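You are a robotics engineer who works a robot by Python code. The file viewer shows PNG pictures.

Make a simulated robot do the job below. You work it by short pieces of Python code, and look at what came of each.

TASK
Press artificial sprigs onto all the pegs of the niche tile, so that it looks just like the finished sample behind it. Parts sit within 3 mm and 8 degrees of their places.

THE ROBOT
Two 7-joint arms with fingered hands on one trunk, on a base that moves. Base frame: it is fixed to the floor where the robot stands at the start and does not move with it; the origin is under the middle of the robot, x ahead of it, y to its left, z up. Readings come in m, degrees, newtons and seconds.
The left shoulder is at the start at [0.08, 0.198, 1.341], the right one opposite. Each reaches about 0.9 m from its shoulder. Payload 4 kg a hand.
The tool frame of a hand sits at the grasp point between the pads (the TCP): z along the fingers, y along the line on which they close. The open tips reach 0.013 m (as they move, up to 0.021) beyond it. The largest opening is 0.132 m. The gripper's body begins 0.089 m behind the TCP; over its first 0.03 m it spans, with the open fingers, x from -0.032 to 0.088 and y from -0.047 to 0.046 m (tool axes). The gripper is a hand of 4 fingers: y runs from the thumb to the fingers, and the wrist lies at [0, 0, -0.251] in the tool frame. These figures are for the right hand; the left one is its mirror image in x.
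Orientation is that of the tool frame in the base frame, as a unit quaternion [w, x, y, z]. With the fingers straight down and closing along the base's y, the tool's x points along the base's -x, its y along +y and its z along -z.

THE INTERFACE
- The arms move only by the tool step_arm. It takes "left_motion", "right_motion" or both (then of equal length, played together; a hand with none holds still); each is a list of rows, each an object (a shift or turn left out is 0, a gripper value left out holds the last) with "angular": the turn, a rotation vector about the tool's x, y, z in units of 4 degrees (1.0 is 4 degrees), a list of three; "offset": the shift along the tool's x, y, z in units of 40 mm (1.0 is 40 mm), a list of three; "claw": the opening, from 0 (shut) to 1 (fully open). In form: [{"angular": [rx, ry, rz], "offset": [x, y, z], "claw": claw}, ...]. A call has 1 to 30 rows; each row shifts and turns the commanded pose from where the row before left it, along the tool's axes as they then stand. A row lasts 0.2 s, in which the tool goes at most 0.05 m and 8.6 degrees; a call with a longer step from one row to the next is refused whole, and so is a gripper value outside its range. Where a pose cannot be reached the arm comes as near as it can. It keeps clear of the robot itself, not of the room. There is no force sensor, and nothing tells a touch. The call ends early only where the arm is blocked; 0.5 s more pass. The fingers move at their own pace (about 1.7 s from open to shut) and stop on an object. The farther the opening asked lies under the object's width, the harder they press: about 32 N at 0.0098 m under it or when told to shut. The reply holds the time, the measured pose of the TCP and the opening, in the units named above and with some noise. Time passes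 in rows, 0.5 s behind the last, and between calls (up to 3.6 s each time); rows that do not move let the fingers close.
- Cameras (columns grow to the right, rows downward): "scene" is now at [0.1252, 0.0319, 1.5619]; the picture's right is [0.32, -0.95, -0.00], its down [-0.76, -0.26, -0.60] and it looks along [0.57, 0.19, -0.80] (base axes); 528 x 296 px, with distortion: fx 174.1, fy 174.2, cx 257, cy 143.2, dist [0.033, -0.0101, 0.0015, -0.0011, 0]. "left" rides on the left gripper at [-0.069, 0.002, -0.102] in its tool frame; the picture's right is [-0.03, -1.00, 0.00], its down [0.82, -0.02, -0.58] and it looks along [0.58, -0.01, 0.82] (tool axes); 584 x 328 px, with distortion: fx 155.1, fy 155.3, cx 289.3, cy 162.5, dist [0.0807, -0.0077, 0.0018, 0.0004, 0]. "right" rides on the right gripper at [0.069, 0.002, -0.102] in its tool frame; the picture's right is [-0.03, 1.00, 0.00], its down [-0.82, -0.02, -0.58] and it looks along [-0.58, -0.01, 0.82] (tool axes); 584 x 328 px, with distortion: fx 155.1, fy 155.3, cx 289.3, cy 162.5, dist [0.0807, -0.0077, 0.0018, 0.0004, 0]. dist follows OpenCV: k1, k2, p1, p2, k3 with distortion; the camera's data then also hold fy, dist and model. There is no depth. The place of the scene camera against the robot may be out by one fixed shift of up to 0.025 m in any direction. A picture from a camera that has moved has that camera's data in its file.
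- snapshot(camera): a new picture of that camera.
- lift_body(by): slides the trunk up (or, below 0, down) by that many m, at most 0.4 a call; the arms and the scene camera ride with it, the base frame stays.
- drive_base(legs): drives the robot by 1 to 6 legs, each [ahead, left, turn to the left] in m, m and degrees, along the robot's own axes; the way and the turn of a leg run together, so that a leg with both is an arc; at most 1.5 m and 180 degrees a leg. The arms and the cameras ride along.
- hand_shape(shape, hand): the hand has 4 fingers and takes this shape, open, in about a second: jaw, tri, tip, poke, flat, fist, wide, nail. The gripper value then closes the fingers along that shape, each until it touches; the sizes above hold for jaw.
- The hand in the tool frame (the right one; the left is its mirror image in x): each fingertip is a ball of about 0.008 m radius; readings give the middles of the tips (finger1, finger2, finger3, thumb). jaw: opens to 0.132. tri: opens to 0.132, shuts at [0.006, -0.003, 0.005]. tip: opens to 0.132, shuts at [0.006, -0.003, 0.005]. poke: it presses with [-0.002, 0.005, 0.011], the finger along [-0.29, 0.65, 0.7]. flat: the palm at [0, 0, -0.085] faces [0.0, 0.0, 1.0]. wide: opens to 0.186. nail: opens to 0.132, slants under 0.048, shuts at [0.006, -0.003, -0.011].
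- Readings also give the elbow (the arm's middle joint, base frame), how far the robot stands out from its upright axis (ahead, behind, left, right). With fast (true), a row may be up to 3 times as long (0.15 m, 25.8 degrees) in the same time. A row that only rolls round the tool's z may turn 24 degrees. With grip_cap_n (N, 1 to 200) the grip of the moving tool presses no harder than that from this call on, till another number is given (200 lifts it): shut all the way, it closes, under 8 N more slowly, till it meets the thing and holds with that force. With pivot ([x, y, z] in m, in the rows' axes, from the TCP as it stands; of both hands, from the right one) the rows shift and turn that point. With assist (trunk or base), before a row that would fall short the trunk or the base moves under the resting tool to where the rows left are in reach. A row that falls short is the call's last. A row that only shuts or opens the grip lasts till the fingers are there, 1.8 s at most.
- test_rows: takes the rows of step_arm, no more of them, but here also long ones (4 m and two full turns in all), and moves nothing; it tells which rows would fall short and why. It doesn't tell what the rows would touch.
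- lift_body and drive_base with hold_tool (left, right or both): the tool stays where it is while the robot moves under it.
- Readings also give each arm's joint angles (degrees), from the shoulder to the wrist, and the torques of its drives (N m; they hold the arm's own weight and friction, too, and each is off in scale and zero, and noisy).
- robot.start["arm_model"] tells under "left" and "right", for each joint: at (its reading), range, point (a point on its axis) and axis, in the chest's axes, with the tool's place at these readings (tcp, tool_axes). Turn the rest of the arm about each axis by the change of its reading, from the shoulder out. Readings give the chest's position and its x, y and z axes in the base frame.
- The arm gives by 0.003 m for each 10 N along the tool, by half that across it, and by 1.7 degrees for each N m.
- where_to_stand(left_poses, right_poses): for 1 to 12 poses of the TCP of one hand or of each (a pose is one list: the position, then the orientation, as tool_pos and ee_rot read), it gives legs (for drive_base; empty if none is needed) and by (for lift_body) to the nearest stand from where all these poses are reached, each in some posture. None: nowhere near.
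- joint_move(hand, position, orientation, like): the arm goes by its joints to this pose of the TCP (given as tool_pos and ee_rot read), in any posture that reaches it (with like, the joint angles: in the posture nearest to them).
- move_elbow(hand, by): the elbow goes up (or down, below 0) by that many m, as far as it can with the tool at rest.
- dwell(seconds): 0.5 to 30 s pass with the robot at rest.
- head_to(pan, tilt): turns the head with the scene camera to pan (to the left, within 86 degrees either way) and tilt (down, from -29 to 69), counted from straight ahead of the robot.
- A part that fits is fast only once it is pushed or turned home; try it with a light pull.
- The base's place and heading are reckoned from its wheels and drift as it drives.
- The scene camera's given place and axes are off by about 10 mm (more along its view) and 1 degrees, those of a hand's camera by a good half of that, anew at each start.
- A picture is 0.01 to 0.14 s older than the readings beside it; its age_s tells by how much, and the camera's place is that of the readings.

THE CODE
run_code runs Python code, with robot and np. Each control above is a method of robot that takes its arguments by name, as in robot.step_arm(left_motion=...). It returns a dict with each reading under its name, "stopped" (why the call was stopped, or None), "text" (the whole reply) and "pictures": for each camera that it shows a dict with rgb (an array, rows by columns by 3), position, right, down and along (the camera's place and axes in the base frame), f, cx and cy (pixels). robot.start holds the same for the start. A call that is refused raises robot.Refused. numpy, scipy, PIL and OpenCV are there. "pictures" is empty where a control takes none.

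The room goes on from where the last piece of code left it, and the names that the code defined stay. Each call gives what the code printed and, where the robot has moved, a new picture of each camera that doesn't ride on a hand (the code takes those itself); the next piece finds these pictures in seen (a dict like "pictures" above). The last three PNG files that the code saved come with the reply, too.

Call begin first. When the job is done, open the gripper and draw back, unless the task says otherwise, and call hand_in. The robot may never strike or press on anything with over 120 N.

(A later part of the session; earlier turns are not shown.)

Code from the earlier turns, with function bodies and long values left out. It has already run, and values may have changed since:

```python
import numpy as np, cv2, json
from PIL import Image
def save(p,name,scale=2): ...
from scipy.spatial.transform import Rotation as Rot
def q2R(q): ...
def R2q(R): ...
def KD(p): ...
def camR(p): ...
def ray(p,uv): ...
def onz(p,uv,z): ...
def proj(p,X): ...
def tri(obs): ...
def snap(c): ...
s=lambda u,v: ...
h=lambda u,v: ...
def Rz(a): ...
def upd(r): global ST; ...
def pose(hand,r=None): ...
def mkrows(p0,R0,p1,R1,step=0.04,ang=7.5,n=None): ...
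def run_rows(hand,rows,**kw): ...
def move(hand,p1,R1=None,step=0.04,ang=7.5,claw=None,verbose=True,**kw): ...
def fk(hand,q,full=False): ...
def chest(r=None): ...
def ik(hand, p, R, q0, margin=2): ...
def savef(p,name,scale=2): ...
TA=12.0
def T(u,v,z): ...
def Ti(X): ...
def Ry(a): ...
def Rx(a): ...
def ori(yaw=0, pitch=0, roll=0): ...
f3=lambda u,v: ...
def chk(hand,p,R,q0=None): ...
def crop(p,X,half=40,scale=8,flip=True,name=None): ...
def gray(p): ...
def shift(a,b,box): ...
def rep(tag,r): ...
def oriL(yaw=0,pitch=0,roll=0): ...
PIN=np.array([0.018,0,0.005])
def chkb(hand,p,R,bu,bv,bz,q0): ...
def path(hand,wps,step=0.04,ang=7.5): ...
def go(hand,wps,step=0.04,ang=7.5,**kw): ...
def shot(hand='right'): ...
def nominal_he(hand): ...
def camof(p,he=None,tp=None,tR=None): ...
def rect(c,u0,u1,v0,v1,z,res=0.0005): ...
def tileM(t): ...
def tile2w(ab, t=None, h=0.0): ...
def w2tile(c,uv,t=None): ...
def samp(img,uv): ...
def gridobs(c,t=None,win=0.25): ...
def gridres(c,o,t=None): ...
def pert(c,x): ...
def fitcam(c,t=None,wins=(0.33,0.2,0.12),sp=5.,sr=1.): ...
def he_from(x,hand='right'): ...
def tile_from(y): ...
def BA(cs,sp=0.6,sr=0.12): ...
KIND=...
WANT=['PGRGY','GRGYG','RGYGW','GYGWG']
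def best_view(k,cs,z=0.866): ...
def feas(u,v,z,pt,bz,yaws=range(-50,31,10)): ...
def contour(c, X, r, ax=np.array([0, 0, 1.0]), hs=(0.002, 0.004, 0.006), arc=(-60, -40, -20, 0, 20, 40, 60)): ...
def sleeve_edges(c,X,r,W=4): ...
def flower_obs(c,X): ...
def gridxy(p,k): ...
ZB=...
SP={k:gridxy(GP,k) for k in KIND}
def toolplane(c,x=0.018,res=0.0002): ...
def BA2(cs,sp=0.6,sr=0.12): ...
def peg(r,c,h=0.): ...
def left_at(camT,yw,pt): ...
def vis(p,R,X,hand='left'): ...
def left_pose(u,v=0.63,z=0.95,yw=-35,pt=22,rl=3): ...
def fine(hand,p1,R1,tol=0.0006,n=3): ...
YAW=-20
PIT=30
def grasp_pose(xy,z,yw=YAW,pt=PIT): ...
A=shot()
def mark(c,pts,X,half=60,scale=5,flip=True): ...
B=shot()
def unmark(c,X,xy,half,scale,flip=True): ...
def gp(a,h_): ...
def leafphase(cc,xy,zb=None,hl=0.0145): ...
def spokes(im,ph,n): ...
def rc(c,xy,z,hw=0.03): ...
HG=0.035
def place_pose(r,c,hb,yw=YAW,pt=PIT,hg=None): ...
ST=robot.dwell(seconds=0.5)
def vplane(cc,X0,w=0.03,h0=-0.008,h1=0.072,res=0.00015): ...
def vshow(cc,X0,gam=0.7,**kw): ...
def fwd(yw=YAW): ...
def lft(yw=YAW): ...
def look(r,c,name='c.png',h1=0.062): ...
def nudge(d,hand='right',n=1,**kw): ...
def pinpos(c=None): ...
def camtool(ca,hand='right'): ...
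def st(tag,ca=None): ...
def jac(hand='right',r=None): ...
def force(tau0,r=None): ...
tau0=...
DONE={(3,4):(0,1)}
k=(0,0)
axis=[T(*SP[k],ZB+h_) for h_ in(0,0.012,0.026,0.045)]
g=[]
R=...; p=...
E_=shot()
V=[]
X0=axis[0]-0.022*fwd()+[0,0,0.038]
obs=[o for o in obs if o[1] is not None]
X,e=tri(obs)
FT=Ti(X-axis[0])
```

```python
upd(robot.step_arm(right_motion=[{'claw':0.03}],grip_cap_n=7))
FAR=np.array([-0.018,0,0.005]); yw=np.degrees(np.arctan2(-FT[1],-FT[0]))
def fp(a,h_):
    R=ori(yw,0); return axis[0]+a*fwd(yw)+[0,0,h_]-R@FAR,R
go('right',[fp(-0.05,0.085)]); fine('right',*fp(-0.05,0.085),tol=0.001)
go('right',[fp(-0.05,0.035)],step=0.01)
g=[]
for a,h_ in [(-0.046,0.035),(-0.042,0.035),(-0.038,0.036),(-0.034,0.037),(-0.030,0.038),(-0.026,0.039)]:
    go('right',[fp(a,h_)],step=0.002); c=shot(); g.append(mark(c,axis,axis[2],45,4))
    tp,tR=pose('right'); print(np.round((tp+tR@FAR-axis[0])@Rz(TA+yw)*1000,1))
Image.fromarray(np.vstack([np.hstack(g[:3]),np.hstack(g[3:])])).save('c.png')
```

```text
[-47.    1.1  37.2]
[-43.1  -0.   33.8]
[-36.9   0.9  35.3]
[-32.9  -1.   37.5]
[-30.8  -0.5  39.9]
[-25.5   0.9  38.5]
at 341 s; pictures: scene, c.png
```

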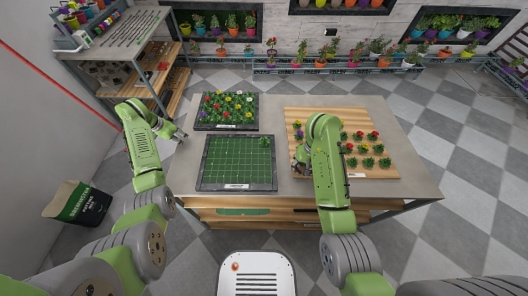

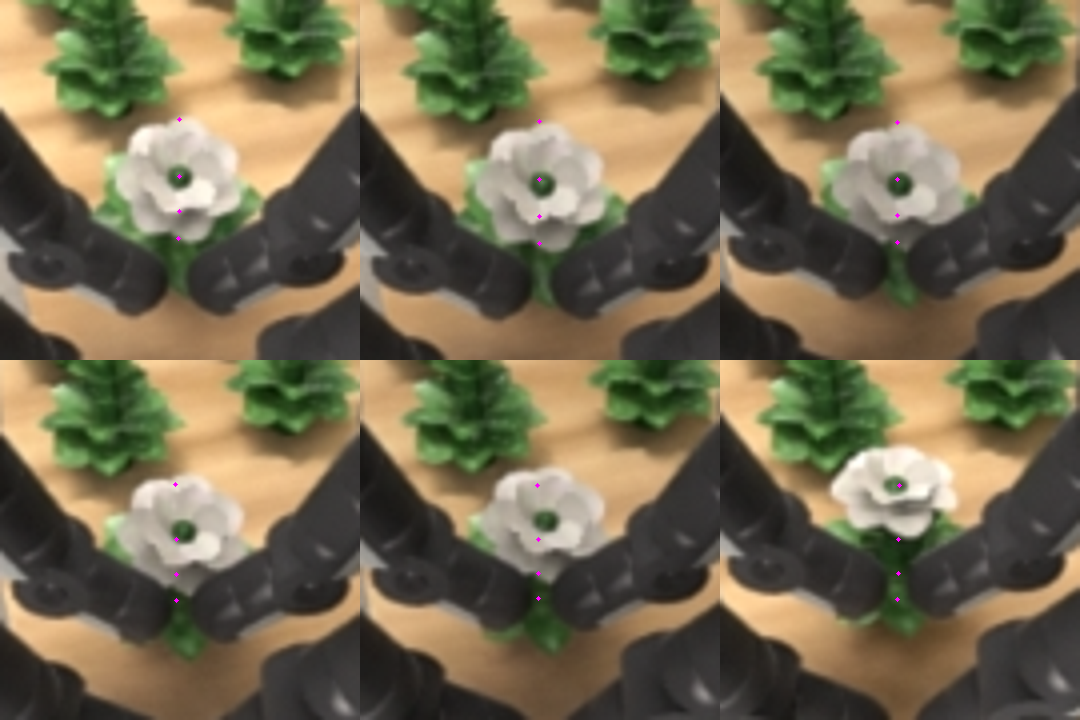

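```python
go('right',[fp(-0.034,0.039)],step=0.004); go('right',[fp(-0.034,0.10)],step=0.015)
upd(robot.step_arm(right_motion=[{'claw':0.9}]))
go('right',[(T(0.65,0.02,0.94),ori(-15,0))]); c=shot(); cc=camof(c)
o=flower_obs(cc,axis[3]); Xf=onz(cc,o,ZB+0.045)[0]; print(np.round(Ti(Xf-axis[3])*1000,1),leafphase(cc,SP[k]))
upd(robot.step_arm(right_motion=[{'claw':0.28}]))
p,R=grasp_pose(SP[k],ZB+0.035); go('right',[(p+[0,0,0.06],R)]); fine('right',p+[0,0,0.06],R,tol=0.001)
go('right',[(p,R)],step=0.012); print(fine('right',p,R,tol=0.0008))
def tips(k,yw=YAW):
    tp,tR=pose('right'); F=Ti(tp+np.array(ST['right_fingertips'])@tR.T); rel=(F-[*SP[k],ZB])@Rz(yw)*1000
    return np.round(rel[[0,3]],1).tolist(),np.round(rel[[1,2],1],1).tolist()
g=[vshow(camof(shot()),axis[0],h1=0.062,w=0.026)]
for cl in [0.21,0.185,0.16]:
    upd(robot.step_arm(right_motion=[{'claw':cl},{}],grip_cap_n=4)); print(cl,tips(k)); g.append(vshow(camof(shot()),axis[0],h1=0.062,w=0.026))
Image.fromarray(np.hstack(g)).save('c.png')
```

```text
[ 0.7 -0.2  0. ] None
[ 0.9 -0.3 -0.4]
0.21 ([[0.7, 20.0, 33.7], [-0.7, -20.8, 34.0]], [20.9, -20.4])
0.185 ([[1.2, 18.9, 34.5], [-0.3, -20.2, 33.8]], [19.0, -19.0])
0.16 ([[0.5, 18.5, 34.3], [0.6, -17.0, 34.2]], [13.6, -12.6])
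at 357 s; pictures: scene, c.png
```

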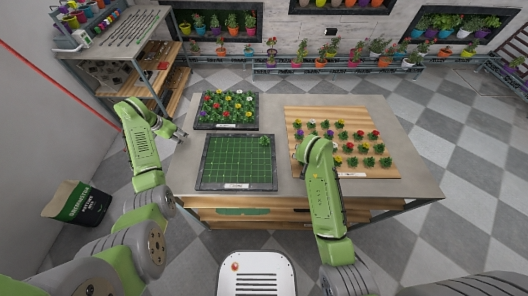

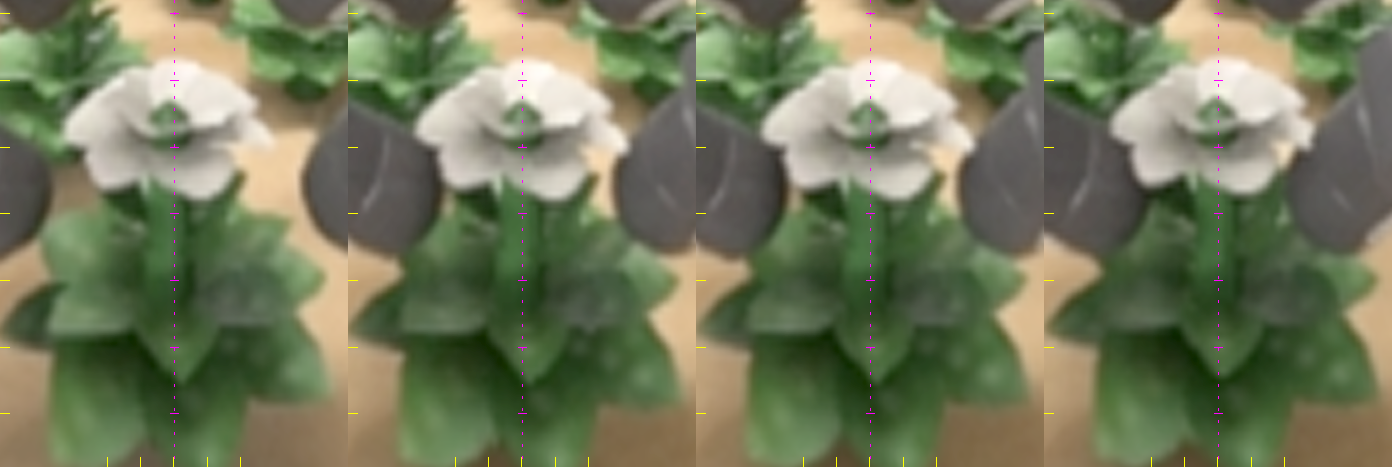

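```python
upd(robot.step_arm(right_motion=[{'claw':0.12},{},{}],grip_cap_n=200)); print(tips(k))
upd(robot.step_arm(right_motion=[{'claw':0.085},{},{}])); print(tips(k))
G0=shot(); HGm=(pinpos()-axis[0])[2]
nudge([0,0,0.02],n=4); H1=shot(); print(tips(k))
def inhand_phase(c,hg=0.035):
    X=Ti(c['tp']+c['tR']@PIN); return leafphase(camof(c),X[:2],X[2]-hg)
print('phase',inhand_phase(G0),inhand_phase(H1),'ref',leafphase(camof(B),SP[(0,1)]),leafphase(camof(A),SP[(0,1)]))
nudge([0,0,0.05],n=2)
CUR=(3,3)
p,R=place_pose(*CUR,0.07); go('right',[(p,R)])
p,R=place_pose(*CUR,0.0145); go('right',[(p,R)],step=0.015); print(fine('right',p,R,tol=0.001))
im,ca,cl=look(*CUR,None,h1=0.068); st('hover',ca)
Image.fromarray(np.hstack([vshow(camof(G0),axis[0],w=0.027,h1=0.068),im])).save('c.png')
```

```text
([[1.3, 17.4, 35.7], [-0.3, -15.2, 33.9]], [7.6, -6.8])
([[1.2, 17.6, 36.0], [-0.4, -15.0, 34.2]], [7.9, -7.6])
([[-0.8, 16.3, 57.0], [-1.7, -16.5, 54.0]], [7.7, -8.9])
phase (np.float64(-9.738831966759175), np.float64(1.557597360477596), np.float64(45.27600903973563), array([21.96627222,  1.45759091, -0.17342424])) (np.float64(-9.559902194736726), np.float64(1.3923650624299986), np.float64(45.27600903973566), array([21.85879797,  2.05921335, -0.34202521])) ref (np.float64(-11.066719485559345), np.float64(0.9236664642754576), np.float64(42.554486213126594), array([21.34372199,  1.22113003, -0.98948757])) (np.float64(-16.430308572303336), np.float64(2.3079274374650933), np.float64(51.38003538388724), array([22.41610547,  0.80697278,  0.32914935]))
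right at [0.7223 0.252  0.9853] err mm [-0.2  4.3  2.1] deg [ 0.05 -0.11 -0.18] []
right at [0.7205 0.2437 0.9263] err mm [-0.2 -4.2 -1.4] deg [ 0.16 -0.12 -0.15] []
[-0.6  0.6  0.3]
hover [ 0.4  0.2 48.2]  vis [ 1.   0.6 48.8] [[18.2, 16.7, 6.1], [18.1, -15.7, 6.5]] [-0.09, 15.37, 13.22, 6.08, -0.4, -0.58, -0.04]
at 367 s; pictures: scene, c.png
```

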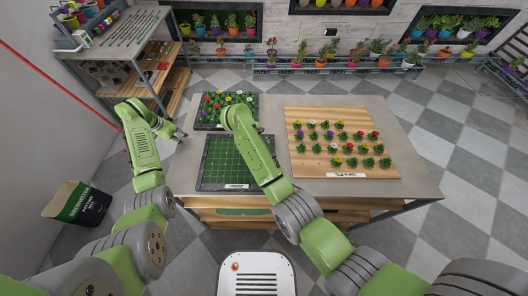

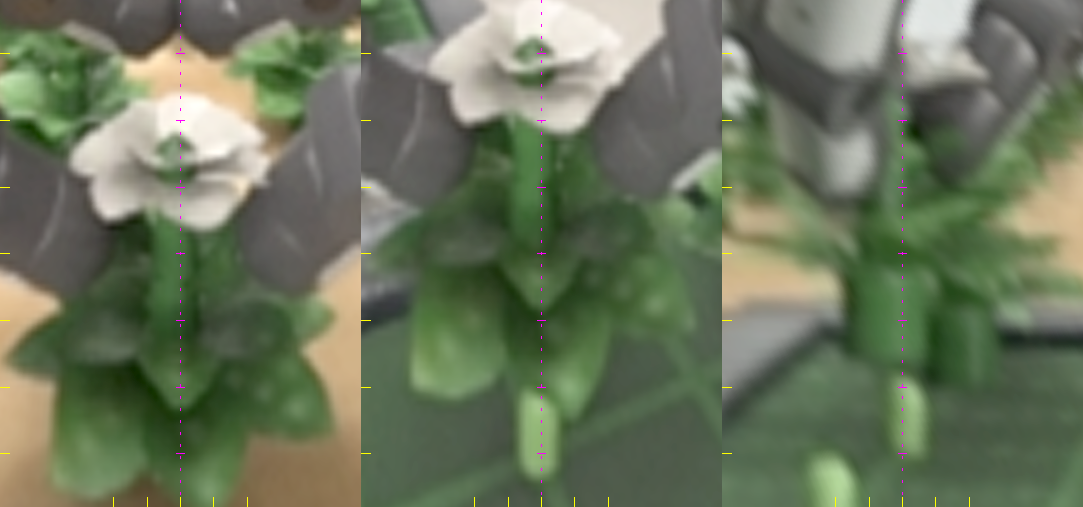

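```python
def vispin():
    a=shot(); f=fitcam(camof(a),wins=(0.12,),sp=1,sr=0.15); ca=camof(a) if f is None else f[0]
    tp,tR=camtool(ca); return Ti(tp+tR@PIN-peg(*CUR))*1000,(0 if f is None else len(f[2]))
def align(uv,z=None,tol=0.45,n=5):
    for i in range(n):
        v,m=vispin(); e=np.r_[np.array(uv)-v[:2],0 if z is None else z-v[2]]
        if np.linalg.norm(e[:2])<tol and abs(e[2])<1.2: break
        if abs(e[2])<1.2: e[2]=0
        nudge(T(*(e*0.9/1000)))
    else: v,m=vispin()
    return np.round(v,1),m,i
def turn(yw):
    p,R=pose('right'); R1=ori(yw,PIT); run_rows('right',mkrows(p,R,p+R@PIN-R1@PIN,R1))
turn(-26)
print(align([-1.5,0.4],48.5))
im,ca,cl=look(*CUR,'c.png',h1=0.068); st('hover',ca)
```

```text
(array([-1.4,  0.4, 48.5]), 58, 4)
hover [-1.  -0.4 47.4]  vis [-1.3  0.4 48.6] [[18.1, 15.3, 5.5], [17.4, -14.5, 4.7]] [-0.31, 14.56, 13.07, 6.13, -0.47, -0.48, -0.06]
at 372 s; pictures: scene, c.png
```

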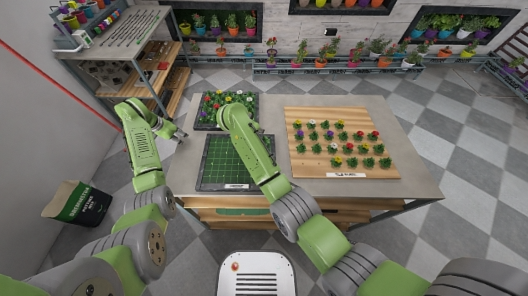

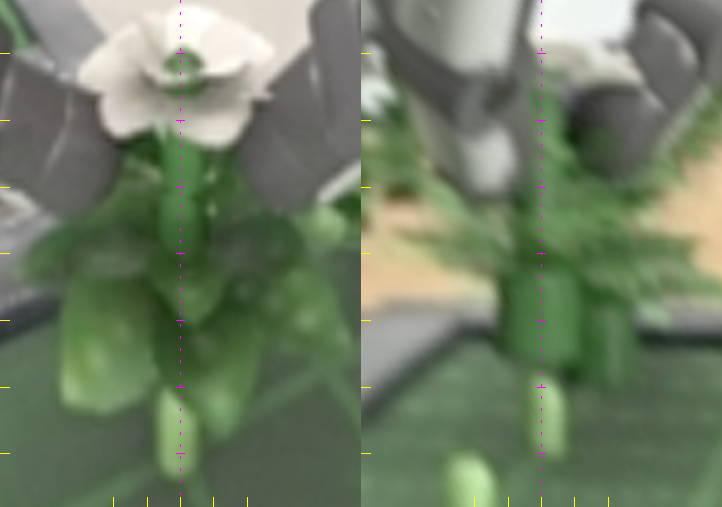

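```python
def ph(): return (pinpos()-peg(*CUR))[2]*1000
def insert(hg=35.0,fmax=13.0):
    global tau0
    taus=[]
    for i in range(3): taus.append(upd(robot.dwell(seconds=0.5))['right_joint torques'])
    tau0=np.mean(taus,0); log=[]
    for i in range(22):
        h_=ph()-hg; F=force(tau0)
        if F[2]>3.5 and h_>2.8: print('BLOCKED',np.round(h_,1),np.round(F,1),log); return False
        if F[2]>fmax: break
        nudge([0,0,-0.002 if F[2]<fmax-3 else -0.0012]); F=force(tau0); log.append((round(float(ph()-hg),1),round(float(F[2]),1)))
    print('down',log,'F',np.round(F,1)); hs=ph()-hg
    if F[2]<fmax-2 or hs<-2.5: print('ODD seat',hs); return False
    im,ca,cl=look(*CUR,None,h1=0.055); tp,tR=camtool(ca); print('seated vis',np.round(Ti(tp+tR@PIN-peg(*CUR))*1000,1))
    nudge([0,0,F[2]/1.7/1000*0.85],n=3); log=[]; ok=False
    for i in range(8):
        F=force(tau0); log.append((round(float(ph()-hg),1),round(float(F[2]),1)))
        if F[2]<-2.2: ok=True; break
        if ph()-hg>hs+3: break
        nudge([0,0,0.0009])
    print('pull',log,'FAST' if ok else 'NOT FAST')
    for i in range(8):
        F=force(tau0)
        if F[2]>8: break
        nudge([0,0,-min(0.004,max(0.001,(9.5-F[2])/2000))],n=2)
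    nudge([0,0,max(0,(F[2]-1.5))/1.9/1000],n=2); print('repress',np.round(F,1),'rest',np.round(force(tau0),1),round(ph()-hg,1))
    return ok
def release():
    upd(robot.step_arm(right_motion=[{'claw':0.21}]))
    nudge([0,0,0.03],n=4); im,ca,cl=look(*CUR,None,h1=0.068); nudge([0,0,0.035],n=2); return im
nudge(T(-0.0003,0.0005,0))
if insert(HGm*1000):
    Image.fromarray(release()).save('c.png'); DONE[CUR]=k
else: look(*CUR)
```

```text
BLOCKED 9.1 [ 0.3 -0.1  6.5] [(13.1, 0.2), (10.2, 0.4), (9.2, 2.3), (9.1, 6.5)]
at 377 s; pictures: scene, c.png
```

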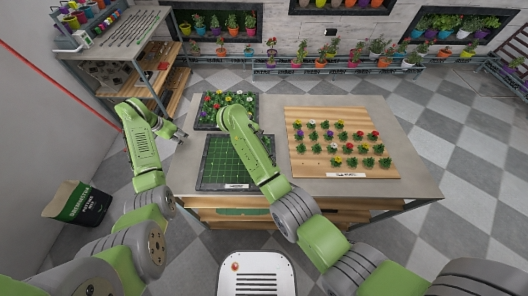

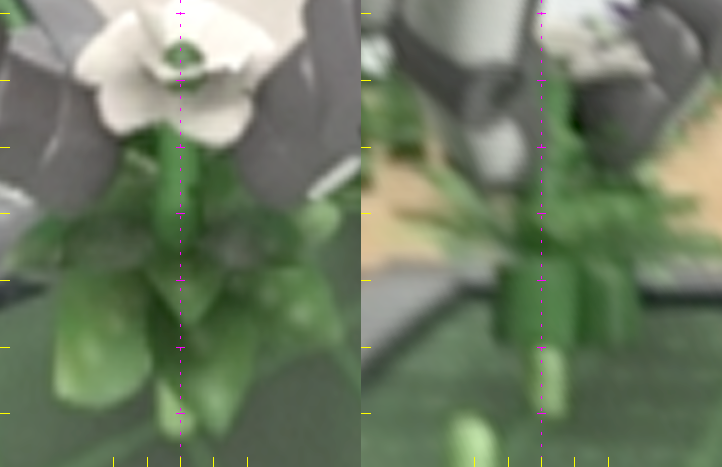

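```python
st('blocked',look(*CUR,None)[1])
nudge([0,0,0.0055],n=3)
def look2(r,c,name='c.png',h1=0.032):
    upd(robot.dwell(seconds=0.5)); a=shot(); l=shot('left')
    l['rgb']=np.mean([l['rgb']]+[snap('left')['rgb'] for i in range(2)],0).astype(np.uint8)
    f=fitcam(camof(a),wins=(0.12,),sp=1,sr=0.15); ca=camof(a) if f is None else f[0]
    f=fitcam(camof(l),wins=(0.12,),sp=1,sr=0.15); cl=camof(l) if f is None else f[0]
    i1=vshow(ca,peg(r,c),w=0.024,h0=-0.006,h1=0.066); i2=vshow(cl,peg(r,c),w=0.016,h0=-0.004,h1=0.032,res=0.000075)
    n=min(len(i1),len(i2)); im=np.hstack([i1[:n],i2[:n]])
    if name: Image.fromarray(im).save(name)
    return im,ca,cl
im,ca,cl=look2(*CUR); st('up',ca); print(im.shape)
```

```text
blocked [-2.7  1.6 44.5]  vis [-2.   1.5 44. ] [[17.9, 15.1, 5.8], [18.6, -14.5, 5.0]] [-0.36, 11.82, 10.04, 4.0, 0.2, -0.05, 0.03]
up [-1.   1.5 46.7]  vis [-1.   2.  46.2] [[17.8, 15.0, 6.0], [19.5, -15.5, 5.3]] [-0.2, 14.74, 13.01, 6.54, -0.49, -0.44, -0.05]
(481, 749, 3)
at 379 s; pictures: scene, c.png
```

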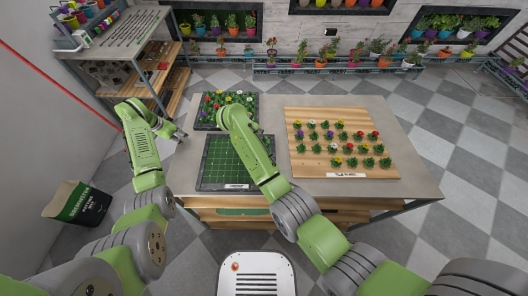

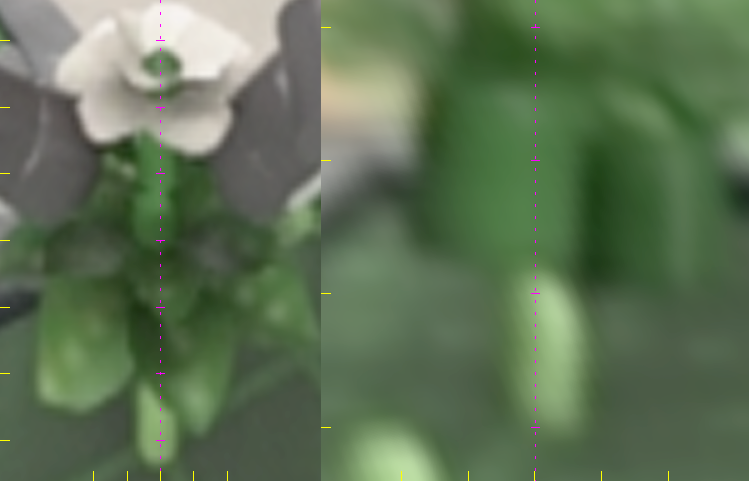

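```python
nudge([0,0,0.05],n=2)
INS=[];g=[]
X0=T(0.682,0.405,0.865+0.025)
for yw in [-26,50]:
    R=ori(yw,PIT); p=X0+[0,0,HG]-R@PIN
    go('right',[(p+[0,0,0.03],R),(p,R)]); upd(robot.dwell(seconds=0.5))
    a,l=shot(),shot('left'); ca=fitcam(camof(a),wins=(0.12,),sp=1,sr=0.15)[0]; cl=fitcam(camof(l),wins=(0.12,),sp=1,sr=0.15)[0]
    tp,tR=camtool(ca); Xn=tp+tR@PIN-[0,0,HG]; INS.append((ca,cl,Xn,tp,tR))
    g+=[vshow(cl,Xn,w=0.02,h0=-0.006,h1=0.056,res=0.0001),vshow(ca,Xn,w=0.02,h0=-0.006,h1=0.056,res=0.0001)]
    print(np.round(Ti(vplane(cl,Xn)[3]),2),np.round(Ti(vplane(ca,Xn)[3]),2))
Image.fromarray(np.hstack(g)).save('c.png'); print(g[0].shape)
```

```text
[-0.98 -0.21  0.  ] [-0.45 -0.89  0.  ]
[-0.98 -0.19  0.  ] [ 0.76 -0.65  0.  ]
(620, 401, 3)
at 386 s; pictures: scene, c.png
```

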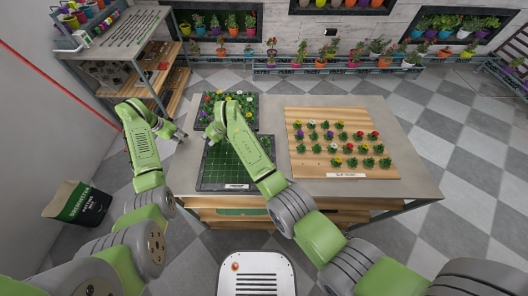

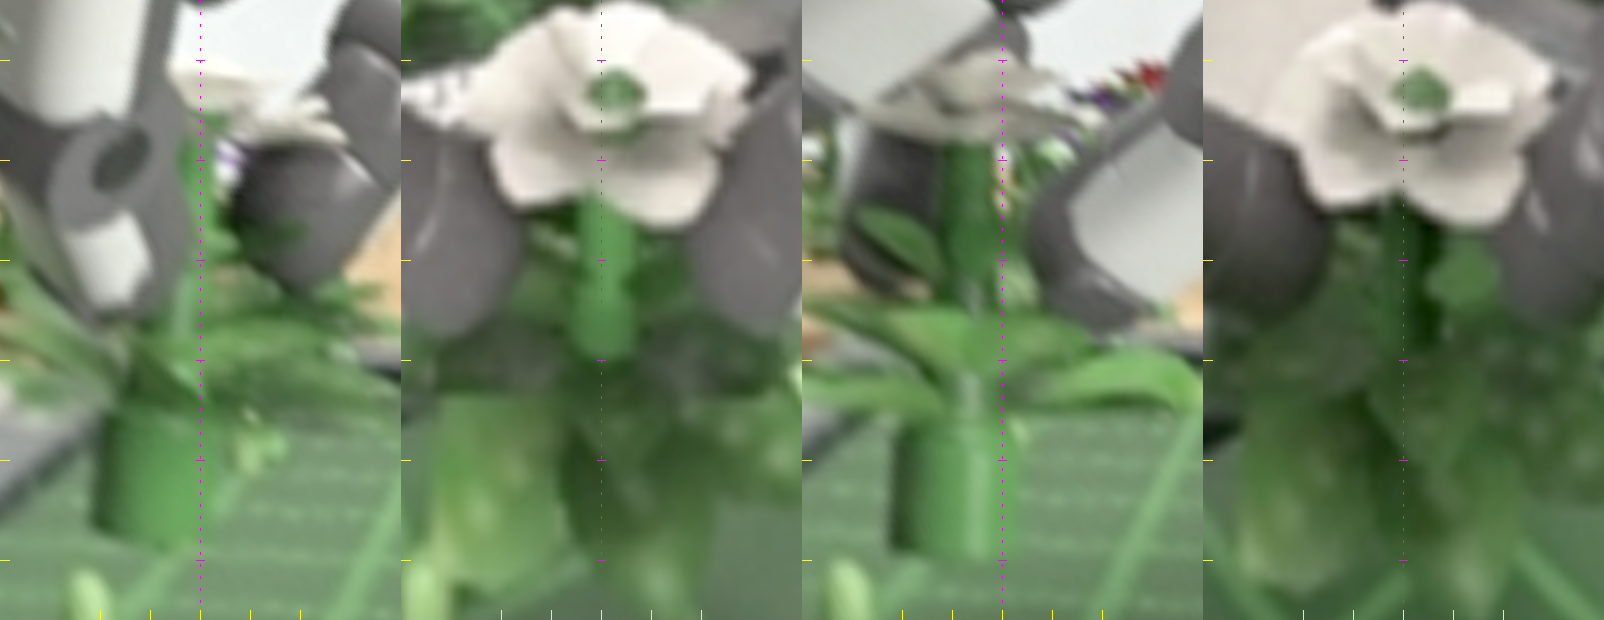

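```python
upd(robot.step_arm(right_motion=[{'claw':0.085}],grip_cap_n=12)); print(ST['right_fingertips'])
Rn=ori(0,PIT); f0,l0=fwd(0),lft(0)
def hand_state(sl,top):
    # sleeve bottom and a point up the stem, in mm (ahead, left, up) from the nominal sleeve bottom -> tool frame
    S=PIN+Rn.T@(np.array([0,0,-HG])+(sl[0]*f0+sl[1]*l0+np.array([0,0,sl[2]]))/1000)
    A=Rn.T@((top[0]-sl[0])*f0+(top[1]-sl[1])*l0+np.array([0,0,top[2]-sl[2]])); return S,A/np.linalg.norm(A)
def upright(A,yw):
    R=ori(yw,PIT); a=R@A; ax=np.cross(a,[0,0,1.]); s_=np.linalg.norm(ax)
    return (Rot.from_rotvec(ax/s_*np.arcsin(s_)).as_matrix() if s_>1e-6 else np.eye(3))@R
SL,AX=hand_state([6.3,0.2,2.2],[2.0,-2.0,41.5])
Rp=upright(AX,-26)
go('right',[(peg(*CUR,0.065)-Rp@SL+T(-0.02,0.03,0),Rp),(peg(*CUR,0.06)-Rp@SL,Rp)]); go('right',[(peg(*CUR,0.0135)-Rp@SL,Rp)],step=0.015)
def vissl(a=None):
    a=a or shot(); f=fitcam(camof(a),wins=(0.12,),sp=1,sr=0.15); ca=camof(a) if f is None else f[0]
    tp,tR=camtool(ca); return Ti(tp+tR@SL-peg(*CUR))*1000,(0 if f is None else len(f[2]))
def align(z=None,tol=0.35,n=6,uv=(0,0)):
    for i in range(n):
        v,m=vissl(); e=np.r_[np.array(uv)-v[:2],0 if z is None else z-v[2]]
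        if np.linalg.norm(e[:2])<tol and abs(e[2])<1.0: break
        if abs(e[2])<1.0: e[2]=0
        nudge(T(*(e*0.8/1000)))
    else: v,m=vissl()
    return np.round(v,1),m,i
print(align(13.0))
im,ca,cl=look2(*CUR); print(ST['right_fingertips'])
```

```text
[[0.0179, 0.015, 0.0057], [-0.0181, 0.0101, 0.004], [-0.0177, -0.0097, 0.0042], [0.0199, -0.0143, 0.0056]]
(array([-0.1, -0.3, 12.8]), 70, 3)
[[0.0179, 0.015, 0.0057], [-0.0181, 0.0101, 0.004], [-0.0177, -0.0097, 0.0042], [0.0197, -0.0145, 0.0056]]
at 393 s; pictures: scene, c.png
```

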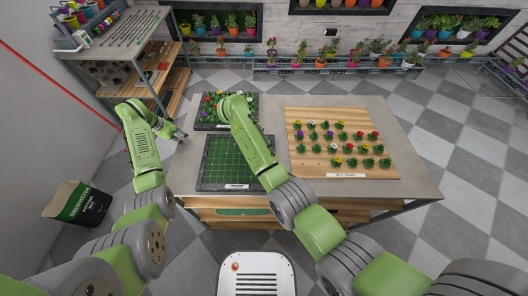

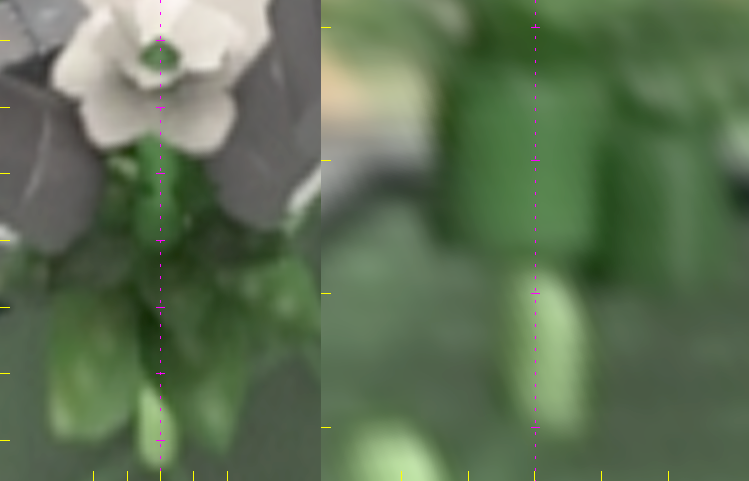

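```python
def hb():
    p,R=pose('right'); return (p+R@SL-peg(*CUR))[2]*1000
def zero():
    global tau0
    tau0=np.mean([upd(robot.dwell(seconds=0.5))['right_joint torques'] for i in range(3)],0)
def engage(offs=((0,0),),verbose=True):
    for o in offs:
        o=np.array(o,float); print('try',o,align(12.3,uv=o)); zero(); log=[]
        for i in range(12):
            v,m=vissl(); F=force(tau0); log.append((np.round(v,1).tolist(),round(float(F[2]),1)))
            if v[2]<6.0: 
                if verbose: print(log)
                return True
            if F[2]>1.7:
                F=(F+force(tau0,upd(robot.dwell(seconds=0.5))))/2
                if F[2]>1.5: break
            e=o-v[:2]; e=e*0.7 if (np.linalg.norm(e)>0.3 and v[2]>8.5) else e*0
            dz=-0.4 if (np.linalg.norm(e)>0.4 and v[2]>10) else -1.0
            nudge(T(e[0]/1000,e[1]/1000,dz/1000))
        print('blocked',log); nudge([0,0,0.004],n=2)
    return False
def seat(fmax=11.0):
    log=[]
    for i in range(16):
        F=force(tau0)
        if F[2]>fmax: break
        nudge([0,0,-0.002 if F[2]<fmax-3 else -0.0012]); F=force(tau0); log.append((round(float(hb()),1),round(float(F[2]),1)))
    v,m=vissl(); print('down',log,'F',np.round(F,1),'vis',np.round(v,1)); hs=hb()
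    if F[2]<fmax-2 or v[2]<-2.5 or v[2]>2.5: print('ODD seat',hs); nudge([0,0,max(0,F[2]-2)/2000],n=2); return False
    nudge([0,0,F[2]/1.7/1000*0.8],n=3); log=[]; ok=False
    for i in range(8):
        F=force(tau0); log.append((round(float(hb()),1),round(float(F[2]),1)))
        if F[2]<-2.0: ok=True; break
        if hb()>hs+3.5: break
        nudge([0,0,0.0009])
    print('pull',log,'FAST' if ok else 'NOT FAST')
    for i in range(8):
        F=force(tau0)
        if F[2]>8: break
        nudge([0,0,-min(0.004,max(0.001,(9.5-F[2])/2000))],n=2)
    nudge([0,0,max(0,(F[2]-1.5))/1.9/1000],n=2); print('repress',np.round(F,1),'rest',np.round(force(tau0),1),round(hb(),1))
    return ok
def shiftSL(d_world_mm):
    # the sleeve is found displaced by d (table axes, mm) from where the model has it
    global SL
    SL=SL+pose('right')[1].T@T(*d_world_mm)/1000
def seen_off(ca,cl,dr,dl):
    # dr, dl: sleeve minus peg to the picture's right, mm, in the right and left views
    A_=np.array([Ti(vplane(c,peg(*CUR),res=0.005)[3])[:2] for c in(ca,cl)]); d=np.linalg.solve(A_,[dr,dl])
    tp,tR=camtool(ca); v=Ti(tp+tR@SL-peg(*CUR))*1000; shiftSL([*(d-v[:2]),0]); print('in-hand fix',np.round(d-v[:2],2))
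seen_off(ca,cl,-0.2,-1.5)
ok=engage()
im,ca,cl=look2(*CUR)
```

```text
in-hand fix [ 1.64 -0.5 ]
try [0. 0.] (array([ 0. , -0.6, 13.3]), 72, 5)
[([0.0, -0.6, 13.3], -0.0), ([-0.8, -0.6, 12.3], 0.1), ([0.6, 0.5, 11.7], -0.3), ([0.4, 0.6, 11.6], -0.3), ([-0.5, -0.5, 10.7], -0.1), ([-0.4, -0.5, 9.8], 0.2), ([0.6, -0.4, 9.0], 0.7), ([-0.3, -0.4, 8.3], 0.7), ([-0.3, 0.4, 7.1], 0.2), ([-0.4, 0.4, 6.2], 0.6), ([-0.3, 0.3, 5.4], -0.3)]
at 403 s; pictures: scene, c.png
```

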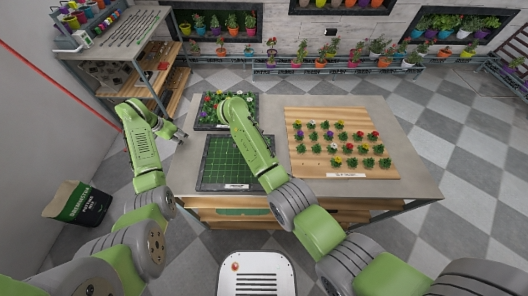

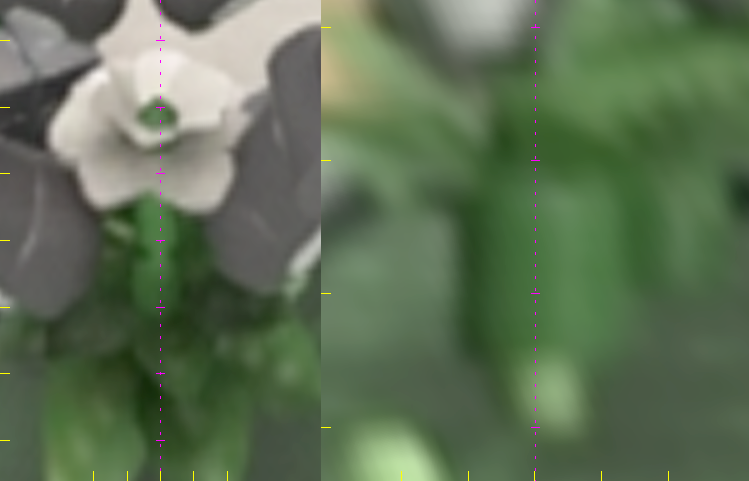

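```python
ok=seat()
if ok:
    im0=look2(*CUR,None)[0]; im=release(); DONE[CUR]=k; Image.fromarray(np.hstack([im0,im[:481]])).save('c.png')
else: look2(*CUR)
```

```text
down [(4.3, 0.2), (2.1, 0.5), (0.6, -0.6), (0.6, 4.4), (0.5, 8.2), (0.6, 9.7), (0.3, 11.5)] F [-2.3 -2.  11.5] vis [0.3 1.  0. ]
pull [(0.7, 4.7), (0.8, 3.4), (1.6, 2.0), (2.0, 0.1), (2.1, -2.2)] FAST
repress [-2.7 -1.   9.1] rest [-2.6  0.3  3.5] 2.1
at 420 s; pictures: scene, c.png
```

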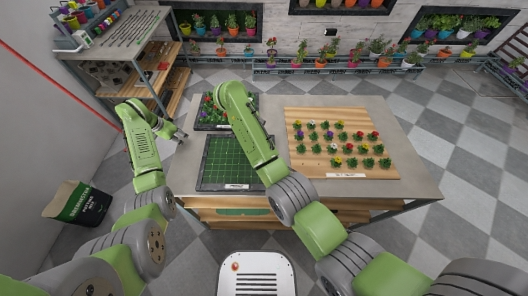

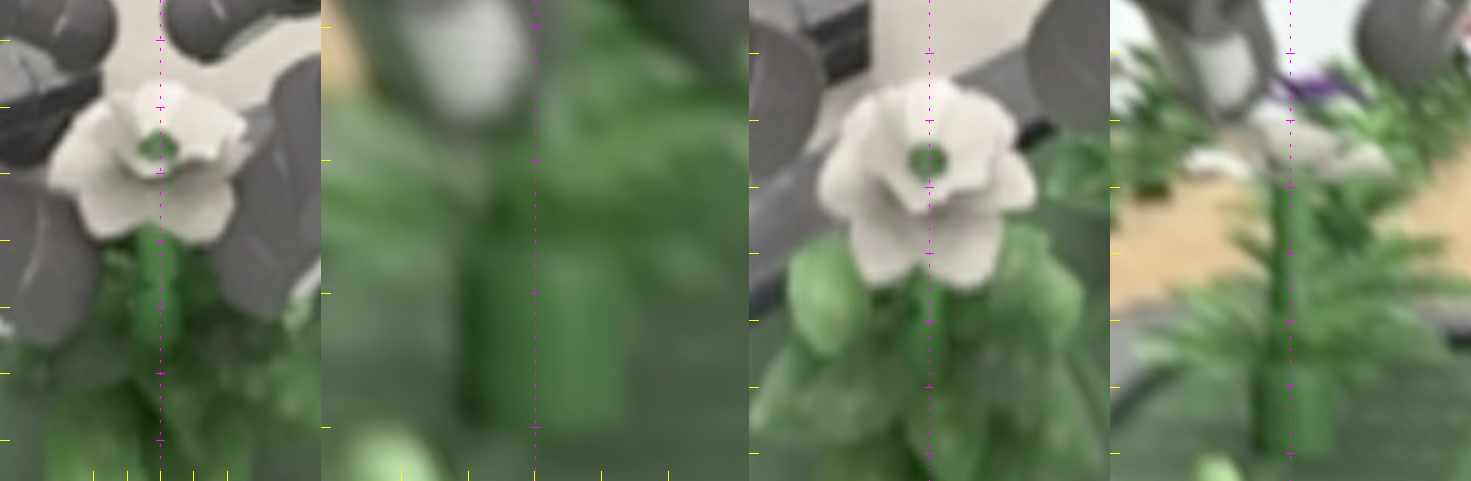

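```python
HG=0.034; ZT=0.965
def transit(p,R):
    p0,R0=pose('right'); z=max(p0[2],p[2])
    r=go('right',[(p,R)],step=0.035)
    if r is None: raise RuntimeError('unreachable')
def pick(kk,yw=YAW):
    global k,SL,AX,G0,axis
    k=kk; axis=[T(*SP[k],ZB+h_) for h_ in(0,0.012,0.026,0.045)]
    assert pinpos()[2]>0.95
    upd(robot.step_arm(right_motion=[{'claw':0.27}],grip_cap_n=10))
    p,R=grasp_pose(SP[k],ZB+HG,yw)
    t=robot.test_rows(right_motion=path('right',[(p+[0,0,0.07],R),(p,R)]))['text']
    if not t.startswith('every'): raise RuntimeError(t)
    transit(p+[0,0,0.07],R); go('right',[(p+[0,0,0.03],R)],step=0.02); fine('right',p+[0,0,0.03],R,tol=0.001,n=2)
    go('right',[(p,R)],step=0.012)
    for i in range(6):
        pp,RR=pose('right'); e=p+R@PIN-pinpos()
        if np.linalg.norm(e[:2])<0.0007 and abs(e[2])<0.0008: break
        nudge(e*0.6)
    e=Ti(pinpos()-p-R@PIN)*1000; G0=shot()
    upd(robot.step_arm(right_motion=[{'claw':0.2}])); upd(robot.step_arm(right_motion=[{'claw':0.15},{},{'claw':0.10},{},{}],grip_cap_n=10))
    tp_=tips(k,yw); half=(tp_[0][0][1]-tp_[0][1][1])/2; print('pick',k,KIND[k],'err',np.round(e,1),tp_)
    pp,RR=pose('right'); SL=RR.T@(axis[0]-pp); AX=RR.T@np.array([0,0,1.])
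    if not 14.5<half<19.5: raise RuntimeError('odd width')
    nudge([0,0,0.016],n=4); nudge([0,0,0.056],n=3)
    H=shot(); print('phase',inhand_phase(H,HG) and np.round(inhand_phase(H,HG)[:2],1),np.round(np.array(ST['right_fingertips'])[[0,3]]*1000,1).tolist())
def hover(rc,yw=YAW):
    global CUR
    CUR=rc; assert WANT[rc[0]][rc[1]]==KIND[k] and rc not in DONE
    Rp=upright(AX,yw); transit(peg(*CUR,0.068)-Rp@SL,Rp)
    go('right',[(peg(*CUR,0.04)-Rp@SL,Rp)],step=0.02); fine('right',peg(*CUR,0.04)-Rp@SL,Rp,tol=0.0012,n=2)
    go('right',[(peg(*CUR,0.0145)-Rp@SL,Rp)],step=0.013)
    print('hover',CUR,align(13.5,tol=0.5,n=3))
    return look2(*CUR,None)
pick((0,3)); im,ca,cl=hover((3,2))
Image.fromarray(np.hstack([vshow(camof(G0),axis[0],w=0.024,h0=-0.006,h1=0.066)[:481],im])).save('c.png')
```

```text
pick (0, 3) G err [-0.3 -0.   0.3] ([[0.9, 19.0, 33.1], [-0.6, -16.6, 34.2]], [6.9, -7.4])
phase [-11.7   0.5] [[17.3, 15.3, 4.6], [19.2, -14.9, 4.0]]
hover (3, 2) (array([ 0. , -0.1, 13.8]), 85, 2)
at 442 s; pictures: scene, c.png
```

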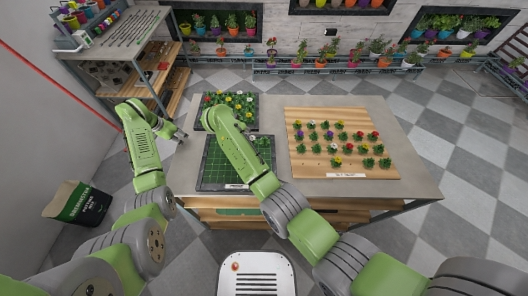

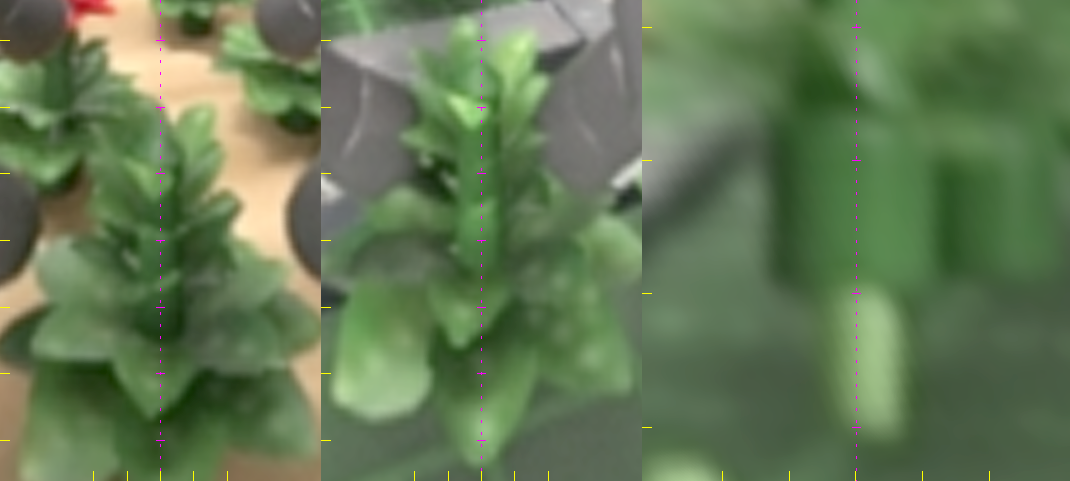

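```python
RING=[(0,0),(0.9,0),(-0.9,0),(0,1.0),(0,-1.0)]
def finish(dr,dl,dz=0.0):
    seen_off(ca,cl,dr,dl); shiftSL([0,0,dz])
    if dz<-1.5: nudge([0,0,-dz/1000])
    if not engage(RING[:1],verbose=False):
        return False,look2(*CUR,None)
    if not seat(): return False,look2(*CUR,None)
    im=release(); DONE[CUR]=k; return True,im
ok,out=finish(0.1,-0.7,-3.0)
Image.fromarray(out if ok else out[0]).save('c.png')
```

```text
in-hand fix [ 0.77 -0.37]
try [0. 0.] (array([ 0.1, -0.1, 13.1]), 84, 2)
down [(3.0, 0.2), (2.0, 0.2), (0.4, 2.6), (0.1, 5.6), (0.5, 7.8), (-0.0, 10.0), (-1.4, 11.9)] F [-2.8 -3.6 11.9] vis [ 0.7  0.6 -1. ]
pull [(0.0, 4.5), (0.4, 2.5), (0.5, 1.4), (1.4, -0.9), (1.5, -1.7), (1.9, -3.9)] FAST
repress [-3.  -2.7 10.1] rest [ 1.2 -0.7  2.8] 1.0
at 461 s; pictures: scene, c.png
```

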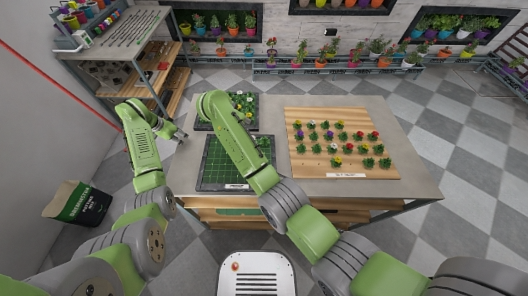

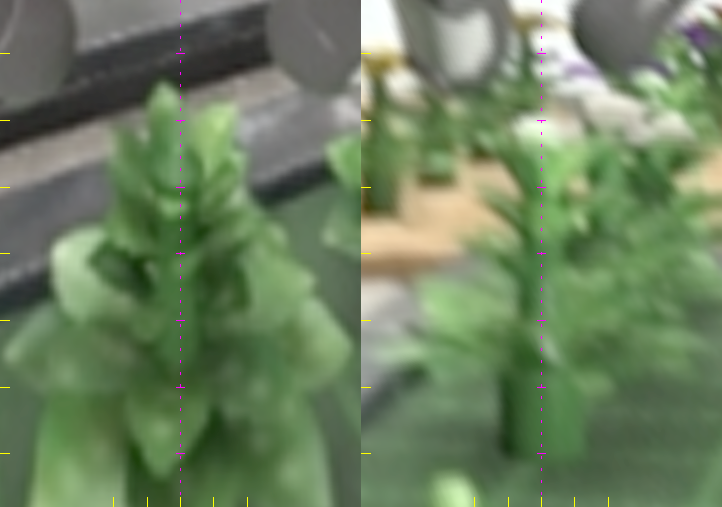

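```python
def nxt(kk,rc,yw=YAW,prev=None):
    global HG,im,ca,cl
    HG=0.0365 if KIND[kk]=='G' else 0.0335
    pick(kk,yw); im,ca,cl=hover(rc,yw)
    L=[im] if prev is None else [prev[:481],np.zeros((481,6,3),np.uint8),im]
    Image.fromarray(im).save('hover.png')
    if prev is not None: Image.fromarray(prev).resize((prev.shape[1]*2//3,prev.shape[0]*2//3),Image.LANCZOS).save('placed.png')
nxt((0,2),(3,1))
```

```text
pick (0, 2) Y err [ 0.4  0.8 -0.8] ([[-0.1, 17.3, 33.6], [0.2, -17.7, 32.5]], [9.1, -9.2])
phase [-4.4  1.7] [[18.4, 17.4, 4.9], [17.9, -15.9, 4.8]]
hover (3, 1) (array([-0.4,  0.1, 12.8]), 95, 1)
at 483 s; pictures: scene, hover.png
```

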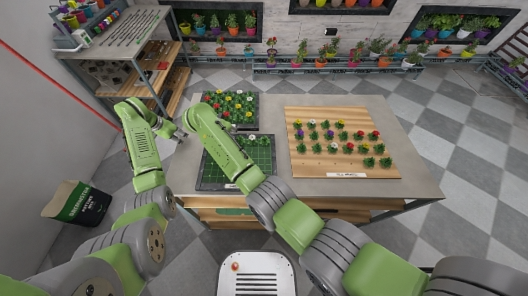

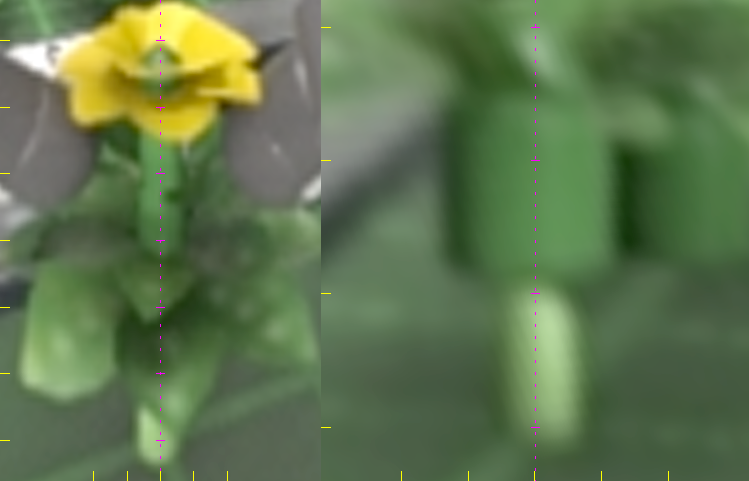

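```python
def step(dr,dl,dz,kk=None,rc=None,yw=YAW):
    ok,out=finish(dr,dl,dz)
    if not ok:
        global ca,cl
        Image.fromarray(out[0]).save('c.png'); ca,cl=out[1:]; return
    if kk is None: Image.fromarray(out).save('c.png')
    else: nxt(kk,rc,yw,prev=out)
step(0.3,-0.6,0,(1,0),(3,0))
```

```text
in-hand fix [ 1.09 -0.68]
try [0. 0.] (array([ 0.2, -0.2, 12.7]), 94, 2)
down [(3.9, 0.7), (1.2, 0.9), (0.8, 1.2), (0.8, 4.3), (0.5, 9.3), (0.6, 10.3), (0.5, 11.8)] F [-0.5 -1.6 11.8] vis [-0.6  1.   0.4]
pull [(1.5, 3.6), (1.6, 2.2), (2.0, 2.0), (1.9, 0.9), (0.9, -3.4)] FAST
repress [-2.2 -1.6 10.8] rest [-1.7  0.6  3.2] 1.3
pick (1, 0) G err [ 0.2  0.6 -0.2] ([[0.6, 14.3, 37.4], [0.6, -17.7, 36.8]], [4.3, -7.6])
phase [-12.6   1.5] [[17.8, 15.6, 5.8], [18.4, -16.4, 5.3]]
right at [0.7216 0.4112 0.9594] err mm [ 1.8 -0.1  3.9] deg [0.28 0.09 0.1 ] []
hover (3, 0) (array([-0.6, -0.2, 12.6]), 100, 2)
at 528 s; pictures: scene, hover.png, placed.png
```

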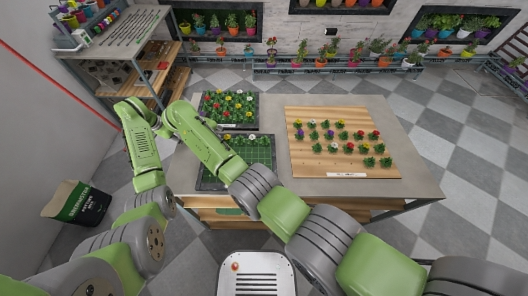

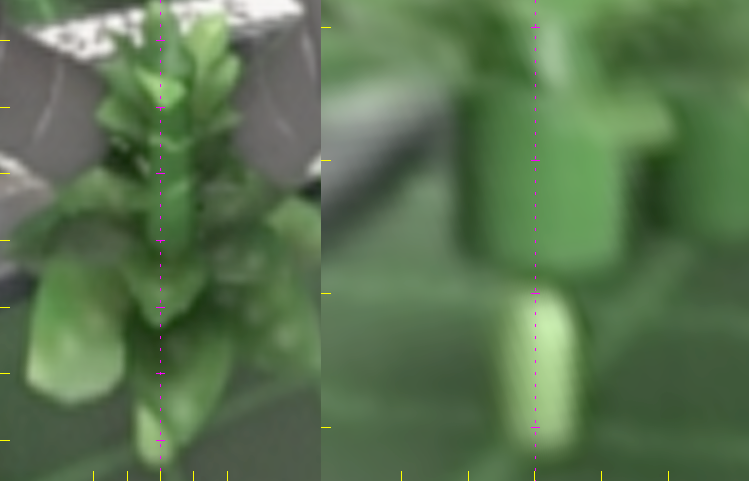

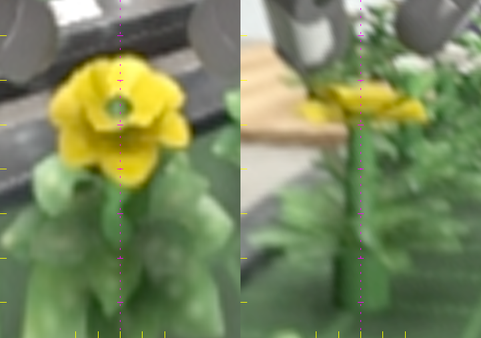

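```python
step(1.8,0.4,0.3,(1,2),(2,4))
```

```text
in-hand fix [ 0.85 -1.99]
try [0. 0.] (array([ 0.1,  0. , 12. ]), 98, 3)
down [(3.4, -0.8), (1.2, -0.5), (-0.6, 1.4), (-1.1, 4.1), (-1.1, 6.4), (-1.5, 9.0), (-1.6, 11.6)] F [ 0.2 -3.1 11.6] vis [ 0.2  1.6 -1.7]
pull [(-1.2, 4.9), (-0.9, 2.6), (-0.8, 0.7), (-0.7, 1.2), (-1.2, -0.5), (-0.8, -3.3)] FAST
repress [ 0.7 -2.   8.4] rest [ 0.9 -0.6  4.3] -0.9
right at [ 0.6961 -0.1105  0.9747] err mm [ 4.4 -2.4 -0.2] deg [0.22 0.02 0.11] []
pick (1, 2) W err [ 0.7 -0.1  0.3] ([[0.2, 16.5, 33.5], [0.3, -16.7, 34.4]], [7.2, -6.3])
phase [-9.8  1.6] [[18.6, 16.4, 4.9], [18.2, -16.8, 4.4]]
hover (2, 4) (array([-0. , -0.1, 13.7]), 74, 1)
at 573 s; pictures: scene, hover.png, placed.png
```

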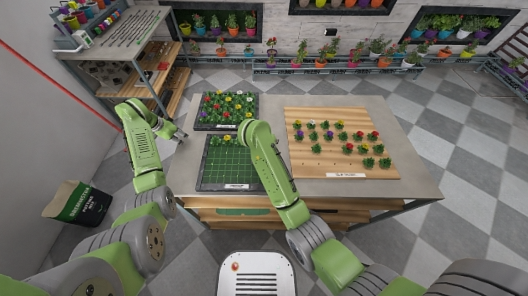

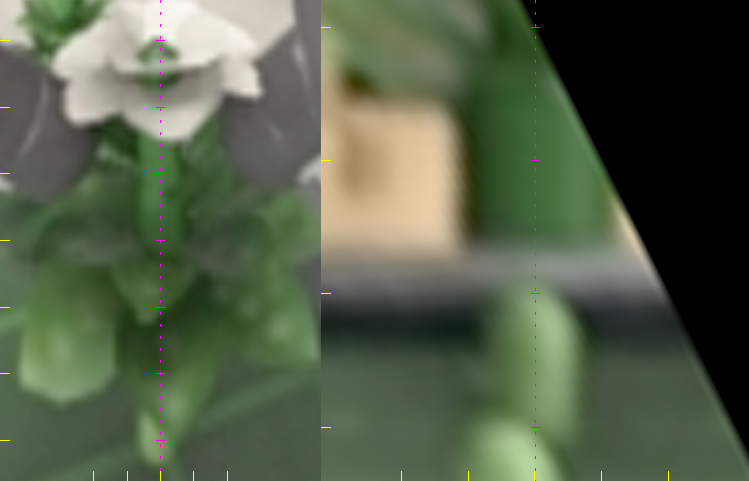

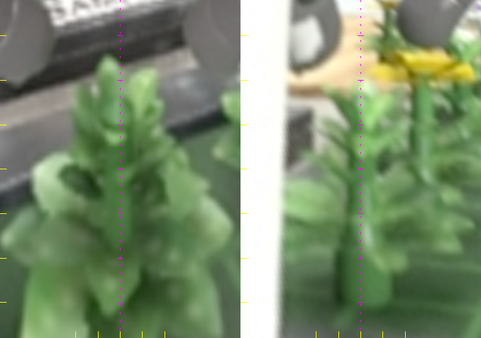

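```python
def left_row(r):
    p,R=left_pose(0.588-0.055*(2-r)); go('left',[(p,R)],step=0.02); fine('left',p,R,tol=0.002,n=1); print(np.round(Ti(pose('left')[0]),3))
left_row(2); im,ca,cl=look2(*CUR)
```

```text
[0.682 0.579 0.884]
at 576 s; pictures: scene, c.png
```

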